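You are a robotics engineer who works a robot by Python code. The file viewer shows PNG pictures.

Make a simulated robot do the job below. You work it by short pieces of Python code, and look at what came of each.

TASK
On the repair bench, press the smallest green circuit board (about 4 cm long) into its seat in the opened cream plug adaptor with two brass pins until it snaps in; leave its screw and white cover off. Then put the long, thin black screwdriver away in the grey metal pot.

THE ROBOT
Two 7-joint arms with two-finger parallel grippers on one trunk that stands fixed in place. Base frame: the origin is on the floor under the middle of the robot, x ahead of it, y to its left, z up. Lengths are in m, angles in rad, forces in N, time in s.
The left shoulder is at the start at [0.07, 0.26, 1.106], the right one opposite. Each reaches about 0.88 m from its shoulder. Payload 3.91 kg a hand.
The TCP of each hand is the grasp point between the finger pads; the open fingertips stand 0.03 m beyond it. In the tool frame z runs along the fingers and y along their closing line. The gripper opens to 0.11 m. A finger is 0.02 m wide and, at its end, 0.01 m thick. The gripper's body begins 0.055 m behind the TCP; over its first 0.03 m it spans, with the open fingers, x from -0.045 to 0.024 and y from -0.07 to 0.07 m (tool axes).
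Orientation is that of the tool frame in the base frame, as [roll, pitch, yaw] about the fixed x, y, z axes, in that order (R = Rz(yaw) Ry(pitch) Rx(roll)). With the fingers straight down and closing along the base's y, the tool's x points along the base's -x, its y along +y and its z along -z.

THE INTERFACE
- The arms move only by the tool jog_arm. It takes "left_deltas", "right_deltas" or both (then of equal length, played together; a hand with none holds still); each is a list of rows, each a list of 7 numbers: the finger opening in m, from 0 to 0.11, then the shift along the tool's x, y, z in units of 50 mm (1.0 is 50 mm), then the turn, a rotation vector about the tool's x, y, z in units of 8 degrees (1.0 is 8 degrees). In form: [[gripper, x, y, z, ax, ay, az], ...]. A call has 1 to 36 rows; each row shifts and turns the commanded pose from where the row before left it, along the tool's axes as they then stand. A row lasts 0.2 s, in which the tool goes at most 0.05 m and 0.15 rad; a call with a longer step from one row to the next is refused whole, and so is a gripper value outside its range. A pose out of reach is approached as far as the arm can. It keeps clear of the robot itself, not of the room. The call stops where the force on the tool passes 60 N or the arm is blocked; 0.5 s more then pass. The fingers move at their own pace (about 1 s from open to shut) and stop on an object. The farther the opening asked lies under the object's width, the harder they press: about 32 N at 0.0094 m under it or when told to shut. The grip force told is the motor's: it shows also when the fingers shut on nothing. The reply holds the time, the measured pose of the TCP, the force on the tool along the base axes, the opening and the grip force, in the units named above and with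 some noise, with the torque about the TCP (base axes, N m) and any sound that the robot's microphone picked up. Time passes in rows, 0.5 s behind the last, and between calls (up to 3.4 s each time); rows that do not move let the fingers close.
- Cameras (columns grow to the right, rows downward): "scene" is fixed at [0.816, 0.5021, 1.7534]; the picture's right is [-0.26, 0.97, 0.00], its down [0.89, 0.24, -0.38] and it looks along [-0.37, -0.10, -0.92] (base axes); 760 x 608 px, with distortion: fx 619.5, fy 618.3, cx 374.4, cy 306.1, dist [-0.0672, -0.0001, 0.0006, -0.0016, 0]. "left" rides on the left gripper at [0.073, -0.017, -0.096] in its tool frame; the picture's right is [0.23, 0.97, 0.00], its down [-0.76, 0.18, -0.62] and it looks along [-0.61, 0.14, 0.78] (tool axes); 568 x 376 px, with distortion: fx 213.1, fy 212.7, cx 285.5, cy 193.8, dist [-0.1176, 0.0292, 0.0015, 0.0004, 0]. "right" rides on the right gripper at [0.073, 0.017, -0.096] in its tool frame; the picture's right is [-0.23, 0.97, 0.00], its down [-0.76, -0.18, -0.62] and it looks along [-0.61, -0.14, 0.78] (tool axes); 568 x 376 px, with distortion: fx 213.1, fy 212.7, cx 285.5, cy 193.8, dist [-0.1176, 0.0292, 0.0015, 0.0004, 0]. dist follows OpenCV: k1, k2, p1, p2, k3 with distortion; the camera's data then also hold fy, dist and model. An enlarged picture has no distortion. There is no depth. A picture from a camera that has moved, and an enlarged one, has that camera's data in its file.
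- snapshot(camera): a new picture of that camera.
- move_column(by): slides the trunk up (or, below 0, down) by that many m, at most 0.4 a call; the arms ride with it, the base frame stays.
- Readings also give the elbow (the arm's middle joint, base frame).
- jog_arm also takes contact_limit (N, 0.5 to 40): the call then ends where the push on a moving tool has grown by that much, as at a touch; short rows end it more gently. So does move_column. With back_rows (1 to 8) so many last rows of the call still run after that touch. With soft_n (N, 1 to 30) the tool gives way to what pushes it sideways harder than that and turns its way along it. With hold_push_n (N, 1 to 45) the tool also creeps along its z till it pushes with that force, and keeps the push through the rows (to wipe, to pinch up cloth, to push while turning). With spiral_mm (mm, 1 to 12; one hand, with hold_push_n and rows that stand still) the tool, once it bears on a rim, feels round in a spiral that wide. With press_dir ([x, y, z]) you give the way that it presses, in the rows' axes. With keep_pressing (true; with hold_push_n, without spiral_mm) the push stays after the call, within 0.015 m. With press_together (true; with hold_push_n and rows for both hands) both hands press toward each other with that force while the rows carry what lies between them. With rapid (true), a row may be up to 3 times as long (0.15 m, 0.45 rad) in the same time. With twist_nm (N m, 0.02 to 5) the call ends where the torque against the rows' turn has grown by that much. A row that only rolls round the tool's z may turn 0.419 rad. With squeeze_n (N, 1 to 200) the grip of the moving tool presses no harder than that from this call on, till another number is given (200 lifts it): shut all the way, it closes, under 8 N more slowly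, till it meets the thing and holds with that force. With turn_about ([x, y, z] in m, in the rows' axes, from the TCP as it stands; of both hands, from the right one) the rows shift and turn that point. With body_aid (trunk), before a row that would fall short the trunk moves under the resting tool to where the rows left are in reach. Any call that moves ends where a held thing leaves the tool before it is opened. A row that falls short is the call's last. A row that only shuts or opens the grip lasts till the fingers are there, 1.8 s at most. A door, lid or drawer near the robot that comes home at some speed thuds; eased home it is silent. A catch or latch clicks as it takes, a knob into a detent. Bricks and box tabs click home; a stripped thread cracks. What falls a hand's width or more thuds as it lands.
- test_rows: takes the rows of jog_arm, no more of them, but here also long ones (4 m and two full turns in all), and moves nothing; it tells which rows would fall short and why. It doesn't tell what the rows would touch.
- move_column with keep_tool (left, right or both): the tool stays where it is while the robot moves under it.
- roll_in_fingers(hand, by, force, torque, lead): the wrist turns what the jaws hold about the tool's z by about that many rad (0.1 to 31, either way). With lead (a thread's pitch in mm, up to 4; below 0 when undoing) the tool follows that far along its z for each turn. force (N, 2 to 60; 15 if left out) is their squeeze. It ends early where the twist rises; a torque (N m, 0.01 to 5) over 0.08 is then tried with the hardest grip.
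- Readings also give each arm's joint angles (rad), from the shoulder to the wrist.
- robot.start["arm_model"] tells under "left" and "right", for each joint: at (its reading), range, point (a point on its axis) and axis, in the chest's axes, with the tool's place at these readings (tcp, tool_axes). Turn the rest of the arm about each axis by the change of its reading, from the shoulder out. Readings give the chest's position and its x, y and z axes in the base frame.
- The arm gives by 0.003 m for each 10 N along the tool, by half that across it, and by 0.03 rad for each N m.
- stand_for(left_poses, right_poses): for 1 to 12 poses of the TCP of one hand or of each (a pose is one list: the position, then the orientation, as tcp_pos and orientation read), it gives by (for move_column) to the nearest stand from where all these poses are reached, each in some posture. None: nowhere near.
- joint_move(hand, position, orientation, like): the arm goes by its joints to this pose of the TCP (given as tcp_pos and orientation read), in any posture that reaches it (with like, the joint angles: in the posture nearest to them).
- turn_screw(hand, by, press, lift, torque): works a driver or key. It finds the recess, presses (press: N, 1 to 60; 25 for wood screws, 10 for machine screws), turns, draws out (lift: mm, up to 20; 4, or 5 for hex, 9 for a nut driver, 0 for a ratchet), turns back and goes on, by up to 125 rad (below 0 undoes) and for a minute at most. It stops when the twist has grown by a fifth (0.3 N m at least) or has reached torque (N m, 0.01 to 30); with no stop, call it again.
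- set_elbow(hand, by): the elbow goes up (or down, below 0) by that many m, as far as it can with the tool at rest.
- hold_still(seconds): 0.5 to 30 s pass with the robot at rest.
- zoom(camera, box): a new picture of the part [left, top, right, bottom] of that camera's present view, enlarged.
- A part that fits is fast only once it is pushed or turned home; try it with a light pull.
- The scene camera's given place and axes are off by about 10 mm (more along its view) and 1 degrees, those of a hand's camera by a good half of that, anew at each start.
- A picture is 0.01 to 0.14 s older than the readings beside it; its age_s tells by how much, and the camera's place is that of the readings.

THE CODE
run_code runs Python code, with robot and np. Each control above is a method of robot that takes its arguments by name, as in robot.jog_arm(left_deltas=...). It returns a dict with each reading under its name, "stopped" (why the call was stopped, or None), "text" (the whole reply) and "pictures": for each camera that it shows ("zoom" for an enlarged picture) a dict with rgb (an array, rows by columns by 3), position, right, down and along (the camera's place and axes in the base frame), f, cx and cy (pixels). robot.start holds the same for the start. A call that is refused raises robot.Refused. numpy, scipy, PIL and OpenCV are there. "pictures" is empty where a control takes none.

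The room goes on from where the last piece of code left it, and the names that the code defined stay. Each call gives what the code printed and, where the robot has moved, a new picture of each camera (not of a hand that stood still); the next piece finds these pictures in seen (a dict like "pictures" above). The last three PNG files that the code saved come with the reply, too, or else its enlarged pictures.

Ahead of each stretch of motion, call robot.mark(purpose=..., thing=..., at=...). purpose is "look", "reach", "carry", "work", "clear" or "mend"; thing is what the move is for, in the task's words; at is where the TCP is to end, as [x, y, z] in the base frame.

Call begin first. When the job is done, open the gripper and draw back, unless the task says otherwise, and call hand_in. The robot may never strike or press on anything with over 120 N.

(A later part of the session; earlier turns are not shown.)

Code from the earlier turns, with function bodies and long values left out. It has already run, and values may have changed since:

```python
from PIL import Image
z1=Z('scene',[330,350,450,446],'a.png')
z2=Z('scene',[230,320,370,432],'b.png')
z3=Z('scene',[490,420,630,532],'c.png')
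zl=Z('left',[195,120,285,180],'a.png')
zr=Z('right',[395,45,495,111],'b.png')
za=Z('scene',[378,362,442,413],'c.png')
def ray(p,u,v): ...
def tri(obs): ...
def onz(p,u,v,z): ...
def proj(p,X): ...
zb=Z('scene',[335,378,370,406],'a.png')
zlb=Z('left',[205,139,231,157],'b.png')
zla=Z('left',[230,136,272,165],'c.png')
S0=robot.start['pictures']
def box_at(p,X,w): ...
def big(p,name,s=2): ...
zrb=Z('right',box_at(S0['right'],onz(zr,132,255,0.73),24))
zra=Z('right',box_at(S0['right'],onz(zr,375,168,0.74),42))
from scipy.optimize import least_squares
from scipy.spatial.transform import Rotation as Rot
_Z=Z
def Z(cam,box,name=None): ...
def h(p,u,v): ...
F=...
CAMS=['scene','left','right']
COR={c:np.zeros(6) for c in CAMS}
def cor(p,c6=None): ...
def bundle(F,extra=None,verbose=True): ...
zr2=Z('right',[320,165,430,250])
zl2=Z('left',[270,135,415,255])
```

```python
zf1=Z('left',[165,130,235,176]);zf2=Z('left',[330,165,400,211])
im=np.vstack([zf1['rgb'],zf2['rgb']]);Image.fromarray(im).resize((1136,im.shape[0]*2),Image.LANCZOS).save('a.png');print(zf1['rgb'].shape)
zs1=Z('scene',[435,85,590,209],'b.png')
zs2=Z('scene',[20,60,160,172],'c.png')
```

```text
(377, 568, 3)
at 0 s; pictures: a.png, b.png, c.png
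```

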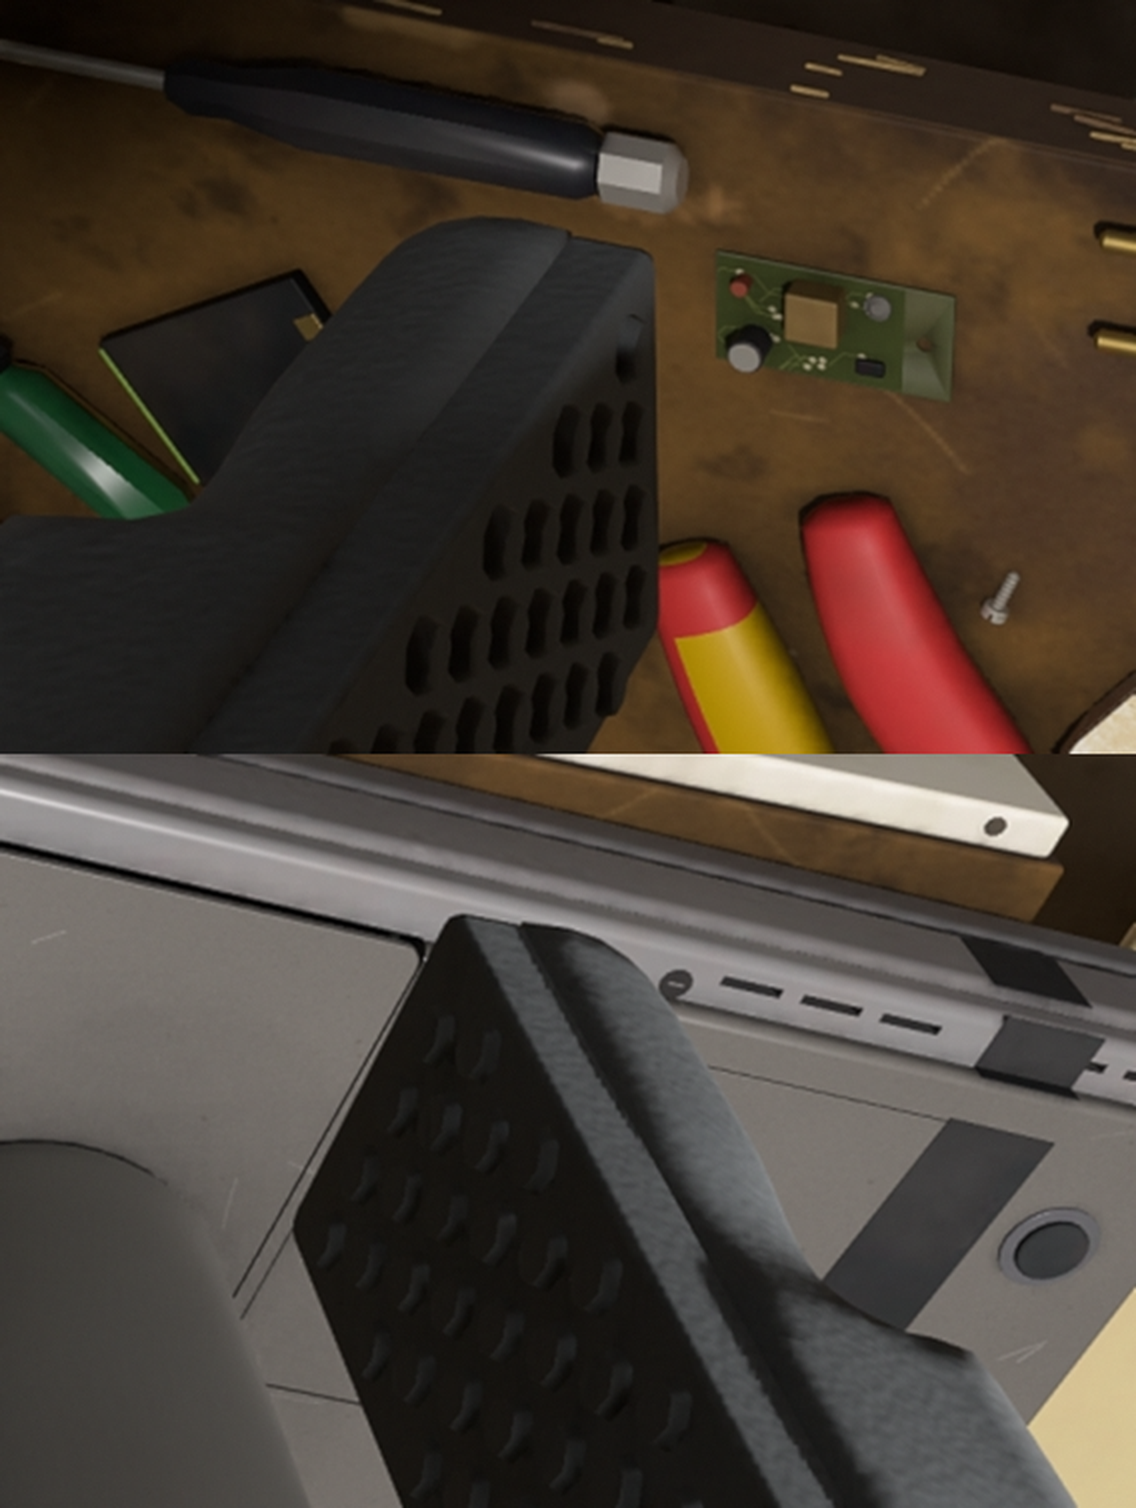

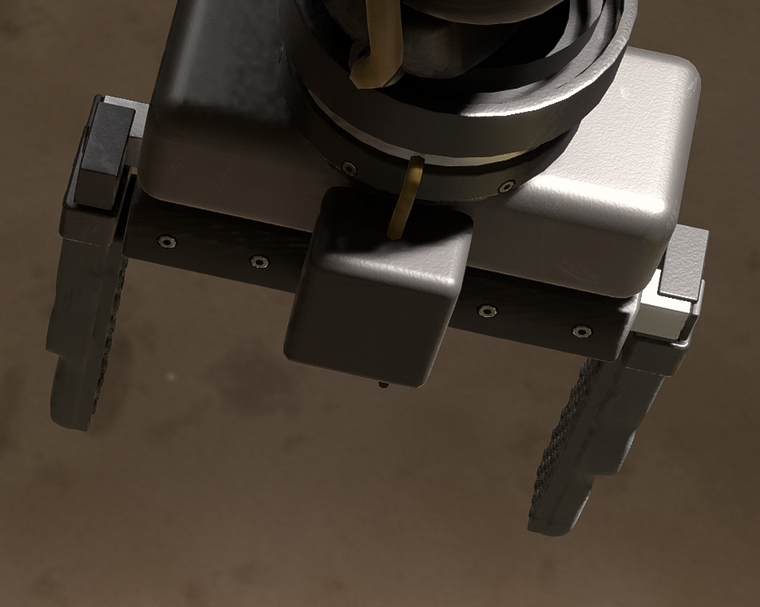

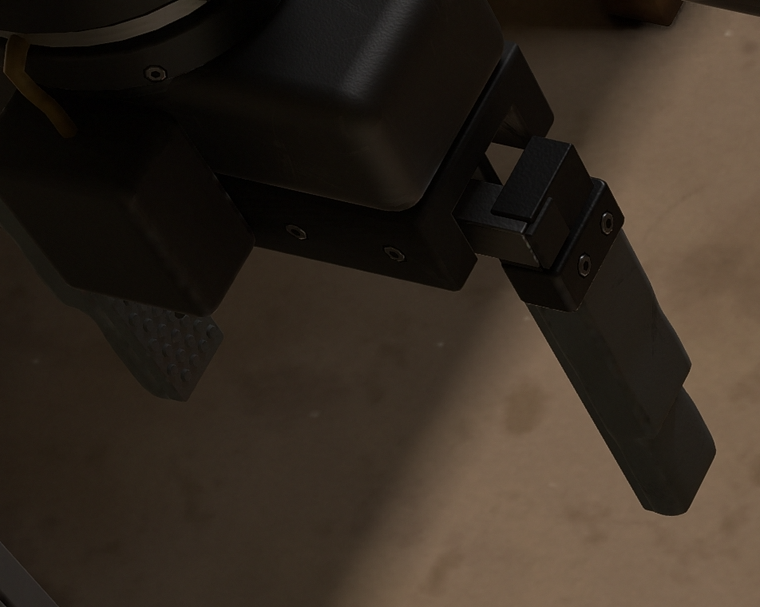

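```python
def pose(r,hand='left'):
    return np.array(r[hand+'_tcp_pos']),Rot.from_euler('xyz',r[hand+'_orientation']).as_matrix()
pL0,RL0=pose(robot.start);pR0,RR0=pose(robot.start,'right')
tips=[(h(zf1,655,255),[.01,-.055,.03]),(h(zf1,658,632),[-.01,-.055,.03]),(h(zf2,452,913-754),[.01,.055,.03]),(h(zf2,294,1222-754),[-.01,.055,.03]),
((zs1,87,431),[-.01,-.055,.03]),((zs1,527,531),[-.01,.055,.03])]
for (p,u,v),t in tips:
    X=pL0+RL0@np.array(t);print((u,v),proj(p,X),proj(cor(p),X), RL0.T@(onz(p,u,v,X[2])-pL0))
def montage(items,name,cols=4,sz=300):
    out=[];tiles=[]
    for cam,u,v,w in items:
        H,W=S0[cam]['rgb'].shape[:2];hh=w*H/W
        u=min(max(u,w/2),W-w/2);v=min(max(v,hh/2),H-hh/2)
        p=Z(cam,[u-w/2,v-hh/2,u+w/2,v+hh/2]);a=p['rgb'];y0=a.shape[0]//2-sz//2;x0=a.shape[1]//2-sz//2
        i=len(tiles);q=dict(p);q['cx']=p['cx']-x0+(i%cols)*sz;q['cy']=p['cy']-y0+(i//cols)*sz
        tiles.append(a[y0:y0+sz,x0:x0+sz]);out.append(q)
    while len(tiles)%cols: tiles.append(np.zeros((sz,sz,3),np.uint8))
    im=np.vstack([np.hstack(tiles[i:i+cols]) for i in range(0,len(tiles),cols)])
    im=(255*(im/255.)**0.7).astype(np.uint8)
    Image.fromarray(im).save(name);return out
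M1=montage([('scene',101,329,90),('left',37,152,60),('right',264,149,50),('scene',486,417,60),('left',296,170,30),('right',524,72,30),
('scene',462,560,60),('left',287,226,30),('right',493,154,30),('scene',245,366,90),('left',147,139,40),('right',345,105,40)],'a.png',cols=3)
M2=montage([('scene',678,479,60),('left',382,191,30),('scene',634,378,60),('left',404,41,30),('scene',542,400,80),('left',347,54,40),('left',224,101,50),('right',326,78,50),('left',352,90,30),('right',458,8,30)],'b.png')
```

```text
(327.25, 127.25) [330.3831  70.0549] [307.8205 122.6213] [ 0.0048 -0.0553  0.03  ]
(328.75, 315.75) [332.1018 277.9391] [311.959  316.7821] [-0.0141 -0.0553  0.03  ]
(225.75, 79.25) [289.6949  53.5503] [208.4102  81.9469] [0.0062 0.0506 0.03  ]
(146.75, 233.75) [194.0882 225.3242] [124.2456 244.8378] [-0.012  0.051  0.03 ]
(87, 431) [ 45.2535 445.7959] [ 90.5468 414.2445] [-0.0027 -0.0454  0.03  ]
(527, 531) [463.285  539.3247] [515.7519 508.3749] [-0.0032  0.0704  0.03  ]
at 0 s; pictures: a.png, b.png
```

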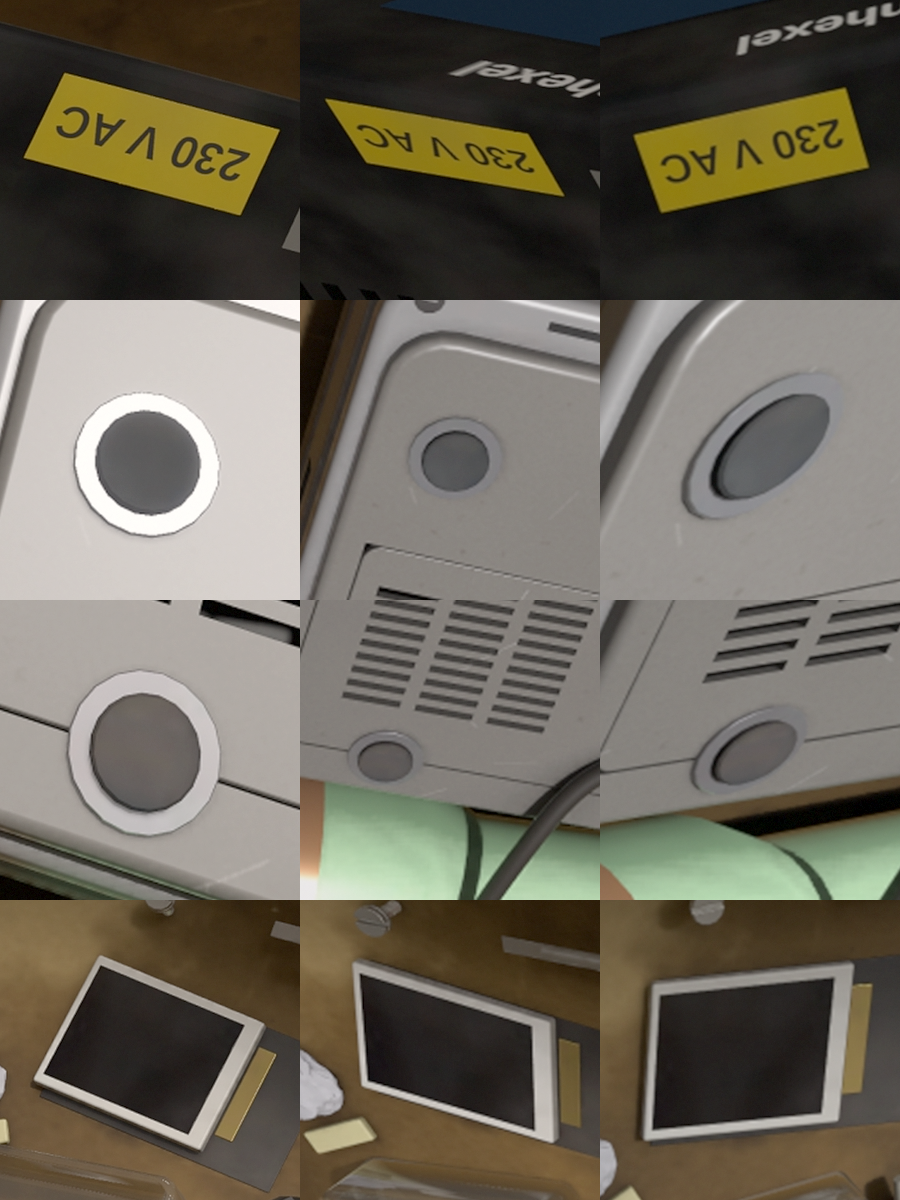

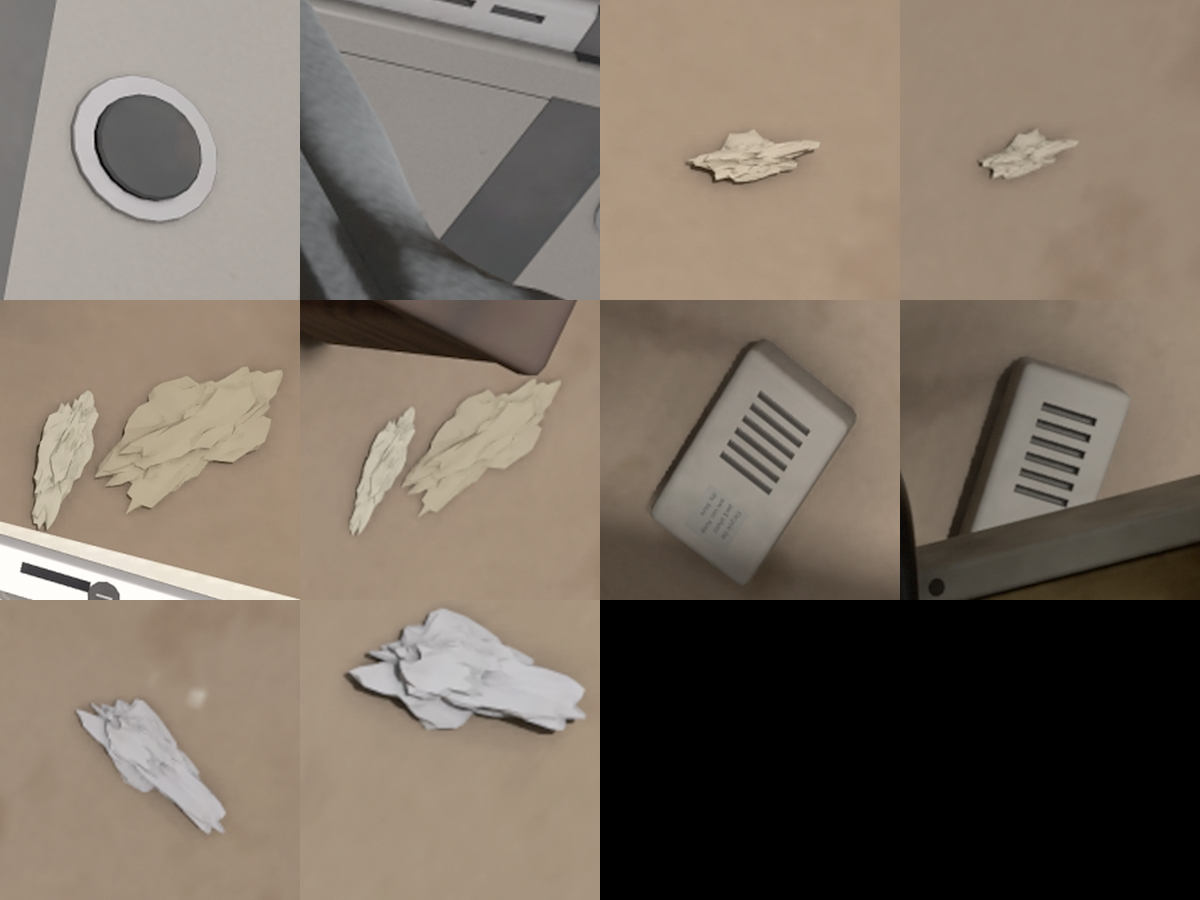

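```python
F.update({'y1':[(M1[0],65,73),(M1[1],325,99),(M1[2],634,135)],
'y3':[(M1[0],241,214),(M1[1],565,196),(M1[2],869,167)],
'foot1':[(M1[3],148,461),(M1[4],455,461),(M1[5],774,446)],
'foot2':[(M1[6],145,752),(M1[7],385,762),(M1[8],756,752)],
'lcd1':[(M1[9],103,967),(M1[10],360,974),(M1[11],660,996)],
'lcd3':[(M1[9],188,1135),(M1[10],534,1130),(M1[11],821,1115)],
'scr1':[(M2[2],820,144),(M2[3],1079,142)],
'scr2':[(M2[4],283,370),(M2[5],561,380)],
'scr3':[(M2[4],127,513),(M2[5],420,515)],
'box':[(M2[6],761,393),(M2[7],1043,404)],
'scr4':[(M2[8],78,710),(M2[9],350,675)],
})
def extra(C,X):
    r=[]
    for (p,u,v),t in tips:
        q=cor(p,C[p['cam']]);Xt=pL0+RL0@np.array(t);d=np.linalg.norm(Xt-q['position'])
        r+=list((proj(q,Xt)-[u,v])/(p['f']*(0.0008 if p['cam']=='left' else 0.0015)/d))
    for k in ('scr1','scr2','scr3','scr4'): r.append((X[k][2]-0.003)/0.003)
    r.append((X['cTL'][2]-X['cBL'][2])/0.0002);r.append((X['cTR'][2]-X['cTL'][2])/0.0002)
    r.append((X['cTR'][2]-X['cBR'][2])/0.0002)
    return r
P=bundle(F,extra)
```

```text
rms 0.4884459300970364 {'scene': array([-0.0016, -0.0048,  0.0246, -0.0036, -0.0096,  0.0019]), 'left': array([ 0.0032, -0.0009, -0.0081,  0.006 , -0.0022,  0.0099]), 'right': array([ 0.0039,  0.0019,  0.0078, -0.0033,  0.0009,  0.0019])}
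postR [0.5424 0.5005 0.7406] [0.0, 0.0, 0.0]
postL [0.5596 0.4544 0.7449] [0.0, 0.1, 0.1]
cTL [0.5194 0.4462 0.7462] [0.0, 0.0, 0.0]
cTR [0.5242 0.5113 0.7461] [0.1, 0.1, 0.1]
cBR [0.5602 0.512  0.7462] [0.1, 0.1, 0.1]
cBL [0.5674 0.4471 0.7463] [0.0, 0.0, 0.0]
supB [0.5513 0.4677 0.7406] [0.1, 0.1, 0.1]
supT [0.5344 0.4674 0.7407] [0.1, 0.1]
ribB0 [0.5559 0.4604 0.7447] [0.1, 0.1, 0.1]
ribB1 [0.5578 0.4998 0.7447] [0.0, 0.0, 0.0]
ribT1 [0.527  0.4993 0.7443] [0.1, 0.1, 0.0]
ribT0 [0.5303 0.4666 0.7444] [0.0, 0.0]
bTL [0.5536 0.3628 0.7227] [0.0, 0.0, 0.0]
bTR [0.5537 0.4034 0.7224] [0.1, 0.1, 0.1]
bBR [0.5742 0.4033 0.7228] [0.1, 0.1, 0.1]
bBL [0.5743 0.3626 0.7231] [0.1, 0.2, 0.1]
hole [0.564  0.3985 0.7227] [0.1, 0.1, 0.0]
kTL [0.5556 0.3763 0.7296] [0.1, 0.1, 0.1]
kTR [0.5556 0.385  0.7293] [0.2, 0.2, 0.1]
kBR [0.5642 0.385  0.7297] [0.2, 0.1, 0.2]
kBL [0.5642 0.3763 0.73  ] [0.1, 0.2, 0.1]
capW [0.5688 0.3695 0.7306] [0.1, 0.2, 0.2]
red [0.5578 0.3674 0.7265] [0.0, 0.1, 0.1]
grey [0.5578 0.3906 0.7243] [0.2, 0.2, 0.1]
chip [0.5699 0.3895 0.7242] [0.1, 0.1, 0.1]
screw [0.6157 0.4136 0.7247] [0.3, 0.3, 0.3]
y1 [ 0.5851 -0.0385  0.8294] [0.1, 0.1, 0.1]
y3 [0.6031 0.0068 0.8294] [0.1, 0.1, 0.0]
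foot1 [0.5601 0.6036 0.7658] [0.1, 0.2, 0.1]
foot2 [0.7758 0.6119 0.7672] [0.2, 0.2, 0.0]
lcd1 [0.5546 0.1802 0.726 ] [0.2, 0.2, 0.1]
lcd3 [0.5836 0.2092 0.7262] [0.0, 0.2, 0.2]
scr1 [0.1387 1.1    0.0044] [0.1, 0.1]
scr2 [0.2414 0.869  0.0027] [0.1, 0.1]
scr3 [0.2974 0.8307 0.0013] [0.3, 0.3]
box [0.6083 0.2502 0.0365] [0.4, 0.4]
scr4 [0.4284 0.8918 0.0016] [0.2, 0.2]
at 0 s; pictures: none, as the robot has not moved
```

```python
r=robot.snapshot(camera='left');print(r.keys(),r['text'])
def Rdown(yaw): return Rot.from_euler('xyz',[np.pi,0,yaw]).as_matrix()
def rows_from(poses,p0,R0):
    rows=[];p,R=p0,R0
    for q,Q,g in poses:
        d=R.T@(q-p)/0.05;a=Rot.from_matrix(R.T@Q).as_rotvec()/np.radians(8)
        rows.append([float(g),*map(float,d),*map(float,a)]);p,R=q,Q
    return rows
def ease(n):
    t=np.arange(1,n+1)/n;return 0.5*t+0.5*(3*t*t-2*t**3)
def line(p0,R0,g0,p1,R1,g1,n):
    rv=Rot.from_matrix(R0.T@R1).as_rotvec()
    return [(p0+(p1-p0)*s,R0@Rot.from_rotvec(rv*s).as_matrix(),g0+(g1-g0)*s) for s in ease(n)]
def bez(pts,R0,g0,R1,g1,n,rs=(0,1)):
    rv=Rot.from_matrix(R0.T@R1).as_rotvec();out=[]
    for s in ease(n):
        q=[np.array(a,float) for a in pts]
        while len(q)>1:q=[a*(1-s)+b*s for a,b in zip(q,q[1:])]
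        w=np.clip((s-rs[0])/(rs[1]-rs[0]),0,1)
        out.append((q[0],R0@Rot.from_rotvec(rv*w).as_matrix(),g0+(g1-g0)*w))
    return out
RG=Rdown(np.pi/2);print(RG)
hov=np.array([0.560,0.384,0.805])
path=bez([pL0,[0.54,0.40,1.0],hov],RL0,0.11,RG,0.022,16)
rows=rows_from(path,pL0,RL0);print(np.abs(np.array(rows)).max(0))
print(robot.test_rows(left_deltas=rows+rows_from([(np.array([0.560,0.384,0.755]),RG,.02),(np.array([0.538,0.486,0.80]),RG,.02),(np.array([0.538,0.486,0.77]),RG,.02)],hov,RG))['text'])
```

```text
dict_keys(['stopped', 'text', 'taken', 'pictures']) taken
[[ 0.  1.  0.]
 [ 1. -0. -0.]
 [ 0.  0. -1.]]
[0.1068 0.467  0.2035 0.5327 0.0006 0.0011 0.8765]
left hand would fall short: row 17, 18 (row 17: joint 1, 2 at its end (1 is at the shoulder); short by 0.043 m and 0.0 rad; another posture of the arm reaches the last pose; with body_aid the robot looks for a place from which the rows are in reach)
at 0 s; pictures: scene
```

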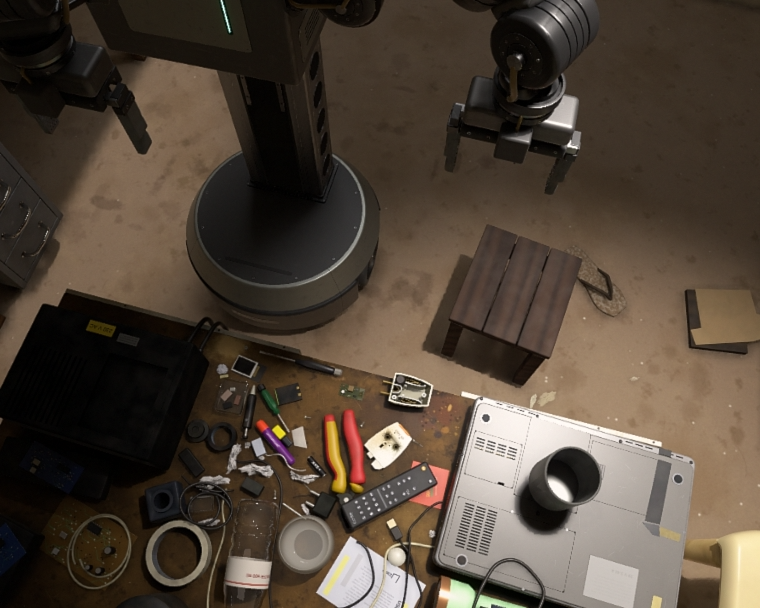

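```python
def fitcircle(obs,x0):
    def res(x):
        return [np.linalg.norm(onz(cor(p),u,v,x[2])[:2]-x[:2])-x[3] for p,u,v in obs]
    s=least_squares(res,x0);return s.x,np.round(s.fun*1000,1)
rimobs=[(z3,431,141),(z3,292,275),(z3,600,318),(z3,463,456),(z3,330,178),(z3,560,419),h(zl2,528,480),h(zl2,425,555),h(zl2,611,535),h(zl2,503,611)]
rim,e=fitcircle(rimobs,[.67,.72,.86,.045]);print(rim,e)
botobs=[(z3,207,325),(z3,355,486),(z3,250,440),(z3,240,233),h(zl2,487,338),h(zl2,397,410),h(zl2,545,362)]
print(fitcircle(botobs,[.67,.72,.76,.045]))
T=lambda obs:tri([(cor(p),u,v) for p,u,v in obs])
print('cap end',T([(z2,607,288),h(zf1,686,178)]),'neck',T([(z2,355,221),h(zf1,166,84)]),'tip',T([(z2,163,172),(M1[10],503,944)]))
print('lip',onz(cor(z2),381,158,0.735),onz(cor(z2),392,188,0.721),'edge',onz(cor(z2),600,245,0.721))
AM=robot.start['arm_model']['left']
def fk(q,AM=AM):
    R=np.eye(3);t=np.zeros(3);pts=[]
    for i in range(7):
        a=np.array(AM['axis'][i]);c=np.array(AM['point'][i]);pts.append(R@c+t)
        Ri=Rot.from_rotvec(a/np.linalg.norm(a)*(q[i]-AM['at'][i])).as_matrix()
        t=t+R@(c-Ri@c);R=R@Ri
    return R@np.array(AM['tcp'])+t,R@np.array(AM['tool_axes']).T,pts
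LO,HI=np.array(AM['range']).T
def ik(p,R,q0,chest):
    def res(q):
        a,B,_=fk(q);return np.r_[(a+chest-p)*100,Rot.from_matrix(B.T@R).as_rotvec()*30,(q-q0)*0.1]
    s=least_squares(res,np.clip(q0,LO+.031,HI-.031),bounds=(LO+.03,HI-.03));return s.x,np.linalg.norm(s.fun[:6])
Rx=lambda d:Rot.from_euler('x',d,degrees=True).as_matrix()
Rz=lambda d:Rot.from_euler('z',d,degrees=True).as_matrix()
keys=[(np.array([.56,.384,.757]),RG),(np.array([.538,.486,.775]),RG),(np.array([.535,.33,.755]),Rx(-25)@RG),(np.array([.66,.72,1.02]),Rx(60)@RG),(np.array([.66,.74,.89]),Rx(30)@RG)]
for dz in (-.1,-.15,-.2,-.25,-.3):
    ch=np.array([0,0,1.1054+dz]);q=np.array(AM['at']);p,R=pL0+[0,0,dz],RL0;print(dz)
    for a,B in keys:
        for x,Y,_ in line(p,R,0,a,B,0,6): q,e=ik(x,Y,q,ch)
        p,R=a,B;print('  ',np.round(q,2),round(e,3),fk(q)[2][3]+ch)
print(robot.stand_for(left_poses=[[*map(float,a),*map(float,Rot.from_matrix(B).as_euler('xyz'))] for a,B in keys])['text'])
```

```text
[0.6324 0.7255 0.863  0.0399] [ 0.2 -0.5  0.4 -0.   0.3  0.4  0.2 -0.1 -1.   0.1]
(array([0.6336, 0.7246, 0.7645, 0.0394]), array([-0.8,  0.3,  0.4,  1. ,  0.3, -0.6, -0.6]))
cap end (array([0.5386, 0.3589, 0.7277]), [np.float64(0.1), np.float64(0.1)]) neck (array([0.539 , 0.2764, 0.7306]), [np.float64(0.1), np.float64(0.1)]) tip (array([0.5392, 0.2126, 0.7302]), [np.float64(0.0), np.float64(0.0)])
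lip [0.5183 0.279  0.735 ] [0.5229 0.2824 0.721 ] edge [0.5239 0.3518 0.721 ]
-0.1
   [-1.05  2.54  0.59  1.62 -0.89  0.39  0.94] 0.0 [0.3613 0.4611 1.1423]
   [-0.95  2.39  0.45  1.55 -0.91  0.45  0.7 ] 0.0 [0.3179 0.509  1.149 ]
   [-1.11  2.32  0.72  1.7  -0.67  0.52  0.95] 0.0 [0.3244 0.5231 1.1059]
   [-1.12  2.54  0.95  0.55 -1.4  -0.54 -0.27] 4.324 [0.3709 0.4546 1.1307]
   [-1.12  2.54  0.21  0.67 -0.98  0.5   0.12] 5.955 [0.3666 0.4699 1.115 ]
-0.15
   [-0.96  2.54  0.61  1.62 -0.97  0.47  0.91] 0.0 [0.3469 0.4608 1.1201]
   [-0.85  2.4   0.46  1.54 -1.    0.52  0.66] 0.0 [0.3051 0.5053 1.1247]
   [-1.01  2.31  0.74  1.72 -0.76  0.59  0.97] 0.0 [0.311  0.5251 1.0808]
   [-1.12  2.54  1.35  0.38 -1.37 -0.87 -0.59] 4.512 [0.3685 0.4504 1.0922]
   [-1.12  2.54  0.39  0.52 -1.17  0.42 -0.1 ] 6.526 [0.3686 0.4655 1.0678]
-0.2
   [-0.88  2.54  0.65  1.59 -1.08  0.54  0.86] 0.001 [0.3338 0.4598 1.0914]
   [-0.78  2.41  0.5   1.5  -1.13  0.59  0.59] 0.0 [0.2947 0.5005 1.0946]
   [-0.93  2.3   0.81  1.71 -0.88  0.66  0.96] 0.0 [0.2994 0.5259 1.0495]
   [-1.12  2.54  1.86  0.26 -1.05 -1.3  -1.13] 3.982 [0.3615 0.4509 1.056 ]
   [-1.12  2.52  1.56  0.06 -1.44 -0.61 -0.77] 8.65 [0.3642 0.4535 1.0471]
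-0.25
   [-0.84  2.54  0.75  1.53 -1.25  0.6   0.77] 0.001 [0.3251 0.458  1.055 ]
   [-0.74  2.43  0.58  1.42 -1.31  0.64  0.48] 0.0 [0.2898 0.4945 1.0574]
   [-0.9   2.3   0.93  1.66 -1.05  0.72  0.92] 0.0 [0.293  0.525  1.0108]
   [-1.12  2.54  2.02  0.31 -0.72 -1.47 -1.51] 3.619 [0.3586 0.4524 1.0097]
   [-1.12  2.49  2.45  0.06 -0.84 -1.5  -1.5 ] 7.407 [0.341  0.474  1.0129]
-0.3
   [-0.81  2.54  0.86  1.44 -1.44  0.62  0.66] 0.382 [0.3196 0.4559 1.0138]
   [-0.7   2.49  0.59  1.3  -1.44  0.72  0.35] 0.0 [0.2894 0.4769 1.0265]
   [-0.84  2.33  1.    1.59 -1.19  0.8   0.86] 0.0 [0.2897 0.5163 0.9789]
   [-1.12  2.54  2.07  0.38 -0.4  -1.55 -1.85] 4.179 [0.3575 0.453  0.9609]
   [-1.12  2.54  2.49  0.06 -0.42 -1.56 -1.88] 5.966 [0.3489 0.46   0.9676]
by: None
at 0 s; pictures: scene
```

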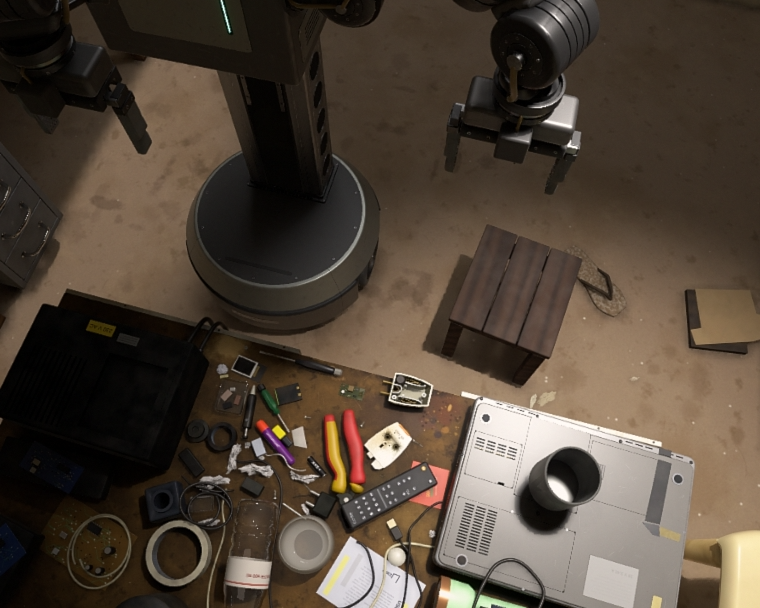

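```python
def Rpot(az,beta):
    return Rz(az-90)@Rx(90-beta)@RG
for az in (40,60):
  rad=np.array([np.cos(np.radians(az)),np.sin(np.radians(az)),0]);c=np.array([.633,.725,0])
  keys=[(np.array([.56,.384,.757]),RG),(np.array([.538,.486,.775]),RG),(np.array([.539,.345,.753]),RG),(np.array([.539,.37,.90]),RG),(c+rad*0.0+[0,0,1.02],Rpot(az,15)),(c+rad*0.015+[0,0,.89],Rpot(az,33))]
  for dz in (-.1,-.15,-.2):
    ch=np.array([0,0,1.1054+dz]);q=np.array(AM['at']);p,R=pL0+[0,0,dz],RL0;print(az,dz)
    for a,B in keys:
        for x,Y,_ in line(p,R,0,a,B,0,6): q,e=ik(x,Y,q,ch)
        p,R=a,B;print('  ',np.round(q,2),round(e,3),fk(q)[2][3]+ch)
  print(robot.stand_for(left_poses=[[*map(float,a),*map(float,Rot.from_matrix(B).as_euler('xyz'))] for a,B in keys])['text'])
```

```text
40 -0.1
   [-1.05  2.54  0.59  1.62 -0.89  0.39  0.94] 0.0 [0.3613 0.4611 1.1423]
   [-0.95  2.39  0.45  1.55 -0.91  0.45  0.7 ] 0.0 [0.3179 0.509  1.149 ]
   [-1.07  2.54  0.68  1.74 -0.93  0.31  1.05] 0.0 [0.3639 0.4593 1.1395]
   [-0.77  2.54  0.67  1.67 -1.13  0.59  0.91] 0.0 [0.3123 0.4594 1.2191]
   [-0.53  2.27  0.04  1.47 -0.36 -0.52 -0.52] 0.0 [0.2201 0.5496 1.1996]
   [-0.83  2.27  0.12  1.28 -0.39 -0.24 -0.45] 0.0 [0.2725 0.5468 1.1497]
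40 -0.15
   [-0.96  2.54  0.61  1.62 -0.97  0.47  0.91] 0.0 [0.3469 0.4608 1.1201]
   [-0.85  2.4   0.46  1.54 -1.    0.52  0.66] 0.0 [0.3051 0.5053 1.1247]
   [-0.97  2.54  0.69  1.75 -0.99  0.39  1.04] 0.0 [0.3485 0.459  1.1195]
   [-0.75  2.54  0.79  1.58 -1.33  0.64  0.79] 0.0 [0.3064 0.4571 1.1776]
   [-0.48  2.21  0.21  1.42 -0.51 -0.47 -0.65] 0.0 [0.2028 0.5596 1.1471]
   [-0.75  2.22  0.26  1.26 -0.54 -0.2  -0.57] 0.0 [0.253  0.5554 1.1081]
40 -0.2
   [-0.88  2.54  0.65  1.59 -1.08  0.54  0.86] 0.001 [0.3338 0.4598 1.0914]
   [-0.78  2.41  0.5   1.5  -1.13  0.59  0.59] 0.0 [0.2947 0.5005 1.0946]
   [-0.88  2.54  0.73  1.73 -1.09  0.48  1.01] 0.0 [0.3336 0.4583 1.0933]
   [-0.69  2.54  0.84  1.53 -1.44  0.69  0.71] 1.181 [0.2923 0.4563 1.1424]
   [-0.44  2.25  0.26  1.34 -0.59 -0.38 -0.68] 0.0 [0.1997 0.5504 1.1127]
   [-0.68  2.25  0.3   1.21 -0.63 -0.14 -0.62] 0.0 [0.2463 0.5495 1.0762]
by: 0.0
60 -0.1
   [-1.05  2.54  0.59  1.62 -0.89  0.39  0.94] 0.0 [0.3613 0.4611 1.1423]
   [-0.95  2.39  0.45  1.55 -0.91  0.45  0.7 ] 0.0 [0.3179 0.509  1.149 ]
   [-1.07  2.54  0.68  1.74 -0.93  0.31  1.05] 0.0 [0.3639 0.4593 1.1395]
   [-0.77  2.54  0.67  1.67 -1.13  0.59  0.91] 0.0 [0.3123 0.4594 1.2191]
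   [-0.75  2.44  0.2   1.32 -0.86 -0.55 -0.07] 0.0 [0.2916 0.4982 1.201 ]
   [-0.98  2.39  0.27  1.15 -0.76 -0.27 -0.12] 0.0 [0.3208 0.5114 1.1395]
60 -0.15
   [-0.96  2.54  0.61  1.62 -0.97  0.47  0.91] 0.0 [0.3469 0.4608 1.1201]
   [-0.85  2.4   0.46  1.54 -1.    0.52  0.66] 0.0 [0.3051 0.5053 1.1247]
   [-0.97  2.54  0.69  1.75 -0.99  0.39  1.04] 0.0 [0.3485 0.459  1.1195]
   [-0.75  2.54  0.79  1.58 -1.33  0.64  0.79] 0.0 [0.3064 0.4571 1.1776]
   [-0.68  2.43  0.28  1.27 -0.91 -0.51 -0.2 ] 0.0 [0.2773 0.5006 1.1633]
   [-0.9   2.38  0.34  1.12 -0.86 -0.24 -0.22] 0.0 [0.3077 0.514  1.1073]
60 -0.2
   [-0.88  2.54  0.65  1.59 -1.08  0.54  0.86] 0.001 [0.3338 0.4598 1.0914]
   [-0.78  2.41  0.5   1.5  -1.13  0.59  0.59] 0.0 [0.2947 0.5005 1.0946]
   [-0.88  2.54  0.73  1.73 -1.09  0.48  1.01] 0.0 [0.3336 0.4583 1.0933]
   [-0.69  2.54  0.84  1.53 -1.44  0.69  0.71] 1.181 [0.2923 0.4563 1.1424]
   [-0.64  2.44  0.35  1.18 -0.96 -0.45 -0.31] 0.0 [0.2699 0.4964 1.125 ]
   [-0.84  2.38  0.41  1.06 -0.93 -0.2  -0.32] 0.0 [0.3002 0.5108 1.0732]
by: 0.0
at 0 s; pictures: scene
```

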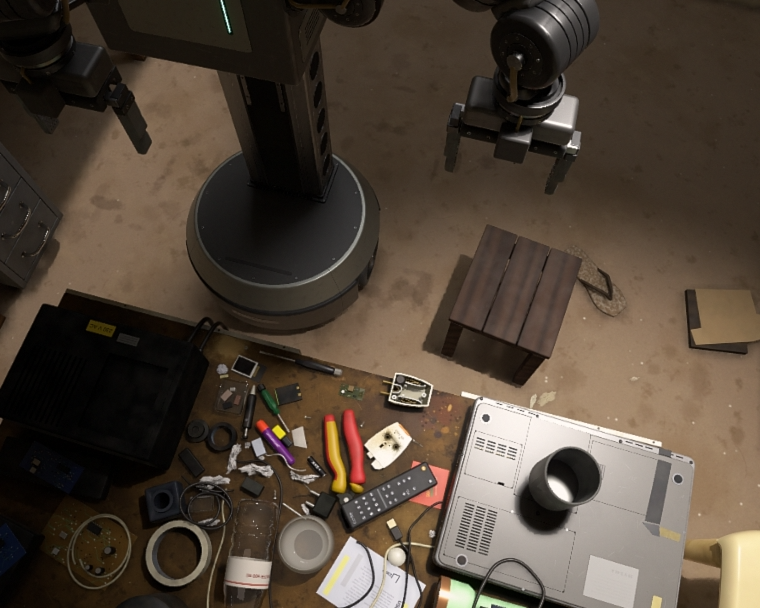

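```python
robot.mark(purpose='reach',thing='smallest green circuit board',at=[0.560,0.384,0.757])
r=robot.move_column(by=-0.16);print(r['text'])
p,R=pose(r)
zA1=Z('left',box_at(robot.snapshot(camera='left')['pictures']['left'],[0.55,0.435,0.73],100));big(zA1,'a.png');rA=r
hov=np.array([0.560,0.384,0.800])
path=bez([p,[0.55,0.39,0.92],hov],R,0.11,RG,0.022,14)
rows=rows_from(path,p,R);print(np.abs(np.array(rows)).max(0))
t=robot.test_rows(left_deltas=rows+rows_from([(np.array([0.560,0.384,0.752]),RG,.02),(np.array([0.538,0.486,0.80]),RG,.02),(np.array([0.538,0.486,0.77]),RG,.02),(np.array([0.539,0.345,0.75]),RG,.02)],hov,RG));print(t)
if 'fall short' not in t['text']:
    r=robot.jog_arm(left_deltas=rows);print(r['text'])
```

```text
t: 2.6
left_tcp_pos: [0.3553, 0.524, 0.9819]
left_orientation: [-3.141, 0.002, -3.141]
left_wrist_force: [-0.4, 0.7, -0.1]
left_ft_torque: [0.02, 0.03, -0.03]
left_width: 0.1101
left_gripper_force: 0.1
left_joint angles: [0.009, 2.519, -0.044, 1.854, -1.176, 0.887, 2.018]
left_elbow: [0.0967, 0.4812, 1.2556]
right_tcp_pos: [0.4516, 0.062, 1.0245]
right_orientation: [-3.14, -0.001, 3.141]
right_wrist_force: [-0.6, 0.3, 0.1]
right_ft_torque: [0.02, -0.02, -0.03]
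right_width: 0.1103
right_gripper_force: 0.1
right_joint angles: [2.728, -0.257, -2.307, 1.37, -0.504, 1.274, -2.773]
right_elbow: [0.2331, -0.1398, 1.2665]
trunk travel left (down, up): [-0.456, 0.484]
chest position: [0.0013, 0.0006, 0.9458]
chest axes: [[1.0, 0.0, -0.0001], [0.0, 1.0, -0.0003], [0.0001, 0.0003, 1.0]]
[0.1062 0.5547 0.2524 0.3425 0.0007 0.0013 1.0007]
{'stopped': None, 'text': 'every row is in reach', 'every row is in reach': '', 'pictures': {}}
t: 5.8
left_tcp_pos: [0.56, 0.3831, 0.7988]
left_orientation: [-3.138, -0.004, 1.569]
left_wrist_force: [-0.4, -0.4, -0.1]
left_ft_torque: [0.01, 0.01, -0.02]
left_width: 0.0223
left_gripper_force: 0.0
left_joint angles: [-0.866, 2.555, 0.613, 1.597, -1.044, 0.559, 0.878]
left_elbow: [0.3339, 0.4528, 1.1383]
right_tcp_pos: [0.4519, 0.0637, 1.0236]
right_orientation: [-3.14, -0.001, 3.141]
right_wrist_force: [0.5, -0.2, -0.8]
right_ft_torque: [-0.03, 0.0, 0.0]
right_width: 0.1103
right_gripper_force: 0.1
right_joint angles: [2.728, -0.257, -2.307, 1.37, -0.504, 1.272, -2.773]
right_elbow: [0.2331, -0.1398, 1.2665]
left joints allow a turn about the tool's z of: [3.84, -2.269]
trunk travel left (down, up): [-0.456, 0.484]
chest position: [0.0014, 0.0004, 0.9459]
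chest axes: [[1.0, 0.0, -0.0002], [0.0, 1.0, -0.0001], [0.0002, 0.0001, 1.0]]
at 6 s; pictures: scene, right, left, a.png
```

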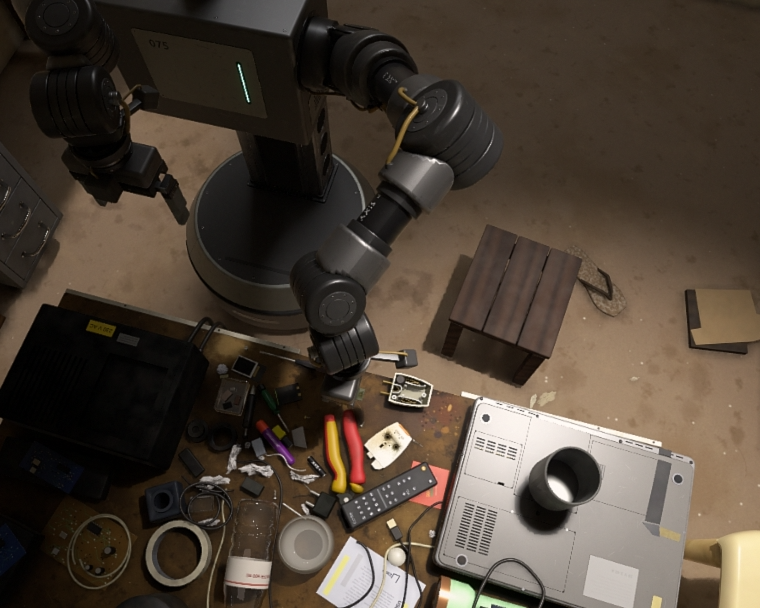

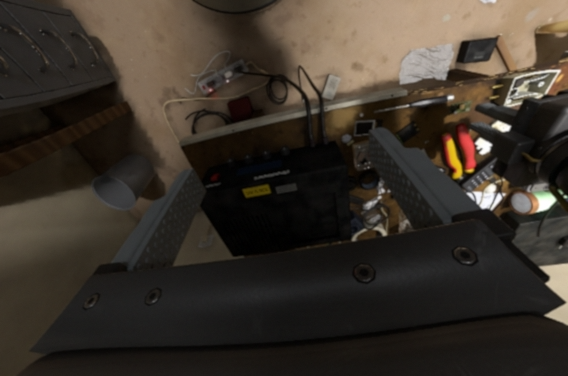

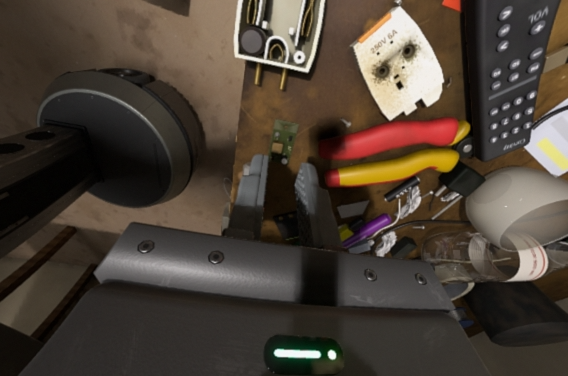

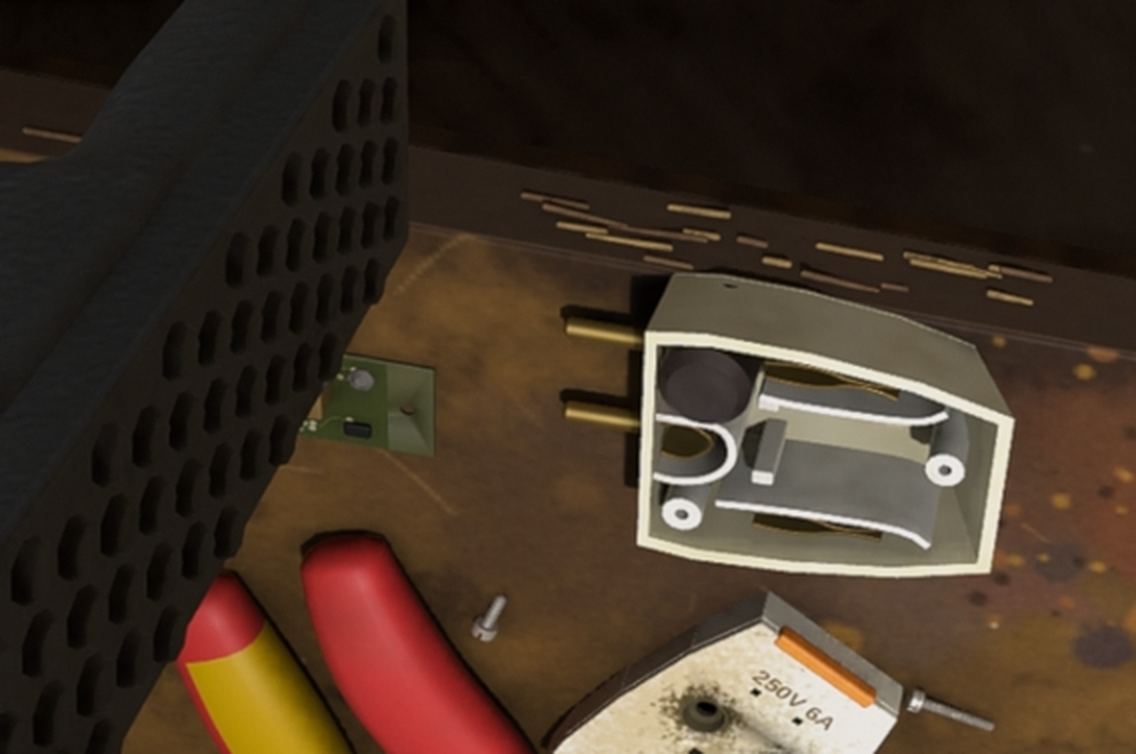

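```python
rB=r
zB1=Z('left',[225,112,345,192]);big(zB1,'a.png')
zB2=Z('left',[210,0,350,93]);big(zB2,'b.png')
zB3=Z('right',[435,62,565,148]);big(zB3,'c.png')
for p in (r['pictures'].get('left'),seen['left'],zB1,zB2,zB3):
    if p: print({k:v for k,v in p.items() if k!='rgb'})
for k in ('hole','kTL','kBR','capW'): print(k,2*proj(cor(zB1),P[k]))
```

```text
{'position': array([0.5434, 0.4558, 0.8929]), 'right': array([ 0.974 ,  0.2262, -0.0064]), 'down': array([ 0.1816, -0.7644,  0.6186]), 'along': array([ 0.1351, -0.6037, -0.7857]), 'f': 213.1, 'cx': 285.5, 'cy': 193.8, 'fy': 212.7, 'dist': array([-0.1176,  0.0292,  0.0015,  0.0004,  0.    ]), 'model': 'radial', 'age_s': 0.037}
{'position': array([0.5434, 0.4558, 0.8929]), 'right': array([ 0.974 ,  0.2262, -0.0064]), 'down': array([ 0.1816, -0.7644,  0.6186]), 'along': array([ 0.1351, -0.6037, -0.7857]), 'f': 971.4, 'cx': 286.5, 'cy': 384.7, 'age_s': 0.037, 'cam': 'left'}
{'position': array([0.5434, 0.4558, 0.8929]), 'right': array([ 0.974 ,  0.2262, -0.0064]), 'down': array([ 0.1816, -0.7644,  0.6186]), 'along': array([ 0.1351, -0.6037, -0.7857]), 'f': 712.6, 'cx': 305.3, 'cy': 724.2, 'age_s': 0.037, 'cam': 'left'}
{'position': array([0.382 , 0.0813, 1.1196]), 'right': array([ 0.2281,  0.9736, -0.0003]), 'down': array([ 0.761 , -0.1781,  0.6239]), 'along': array([ 0.6074, -0.1425, -0.7815]), 'f': 771.6, 'cx': -576.3, 'cy': 549.4, 'age_s': 0.032, 'cam': 'right'}
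hole [624.7517 165.1618]
kTL [487.8124 393.6309]
kBR [594.8696 330.5585]
capW [605.4468 486.0064]
at 6 s; pictures: a.png, b.png, c.png
```

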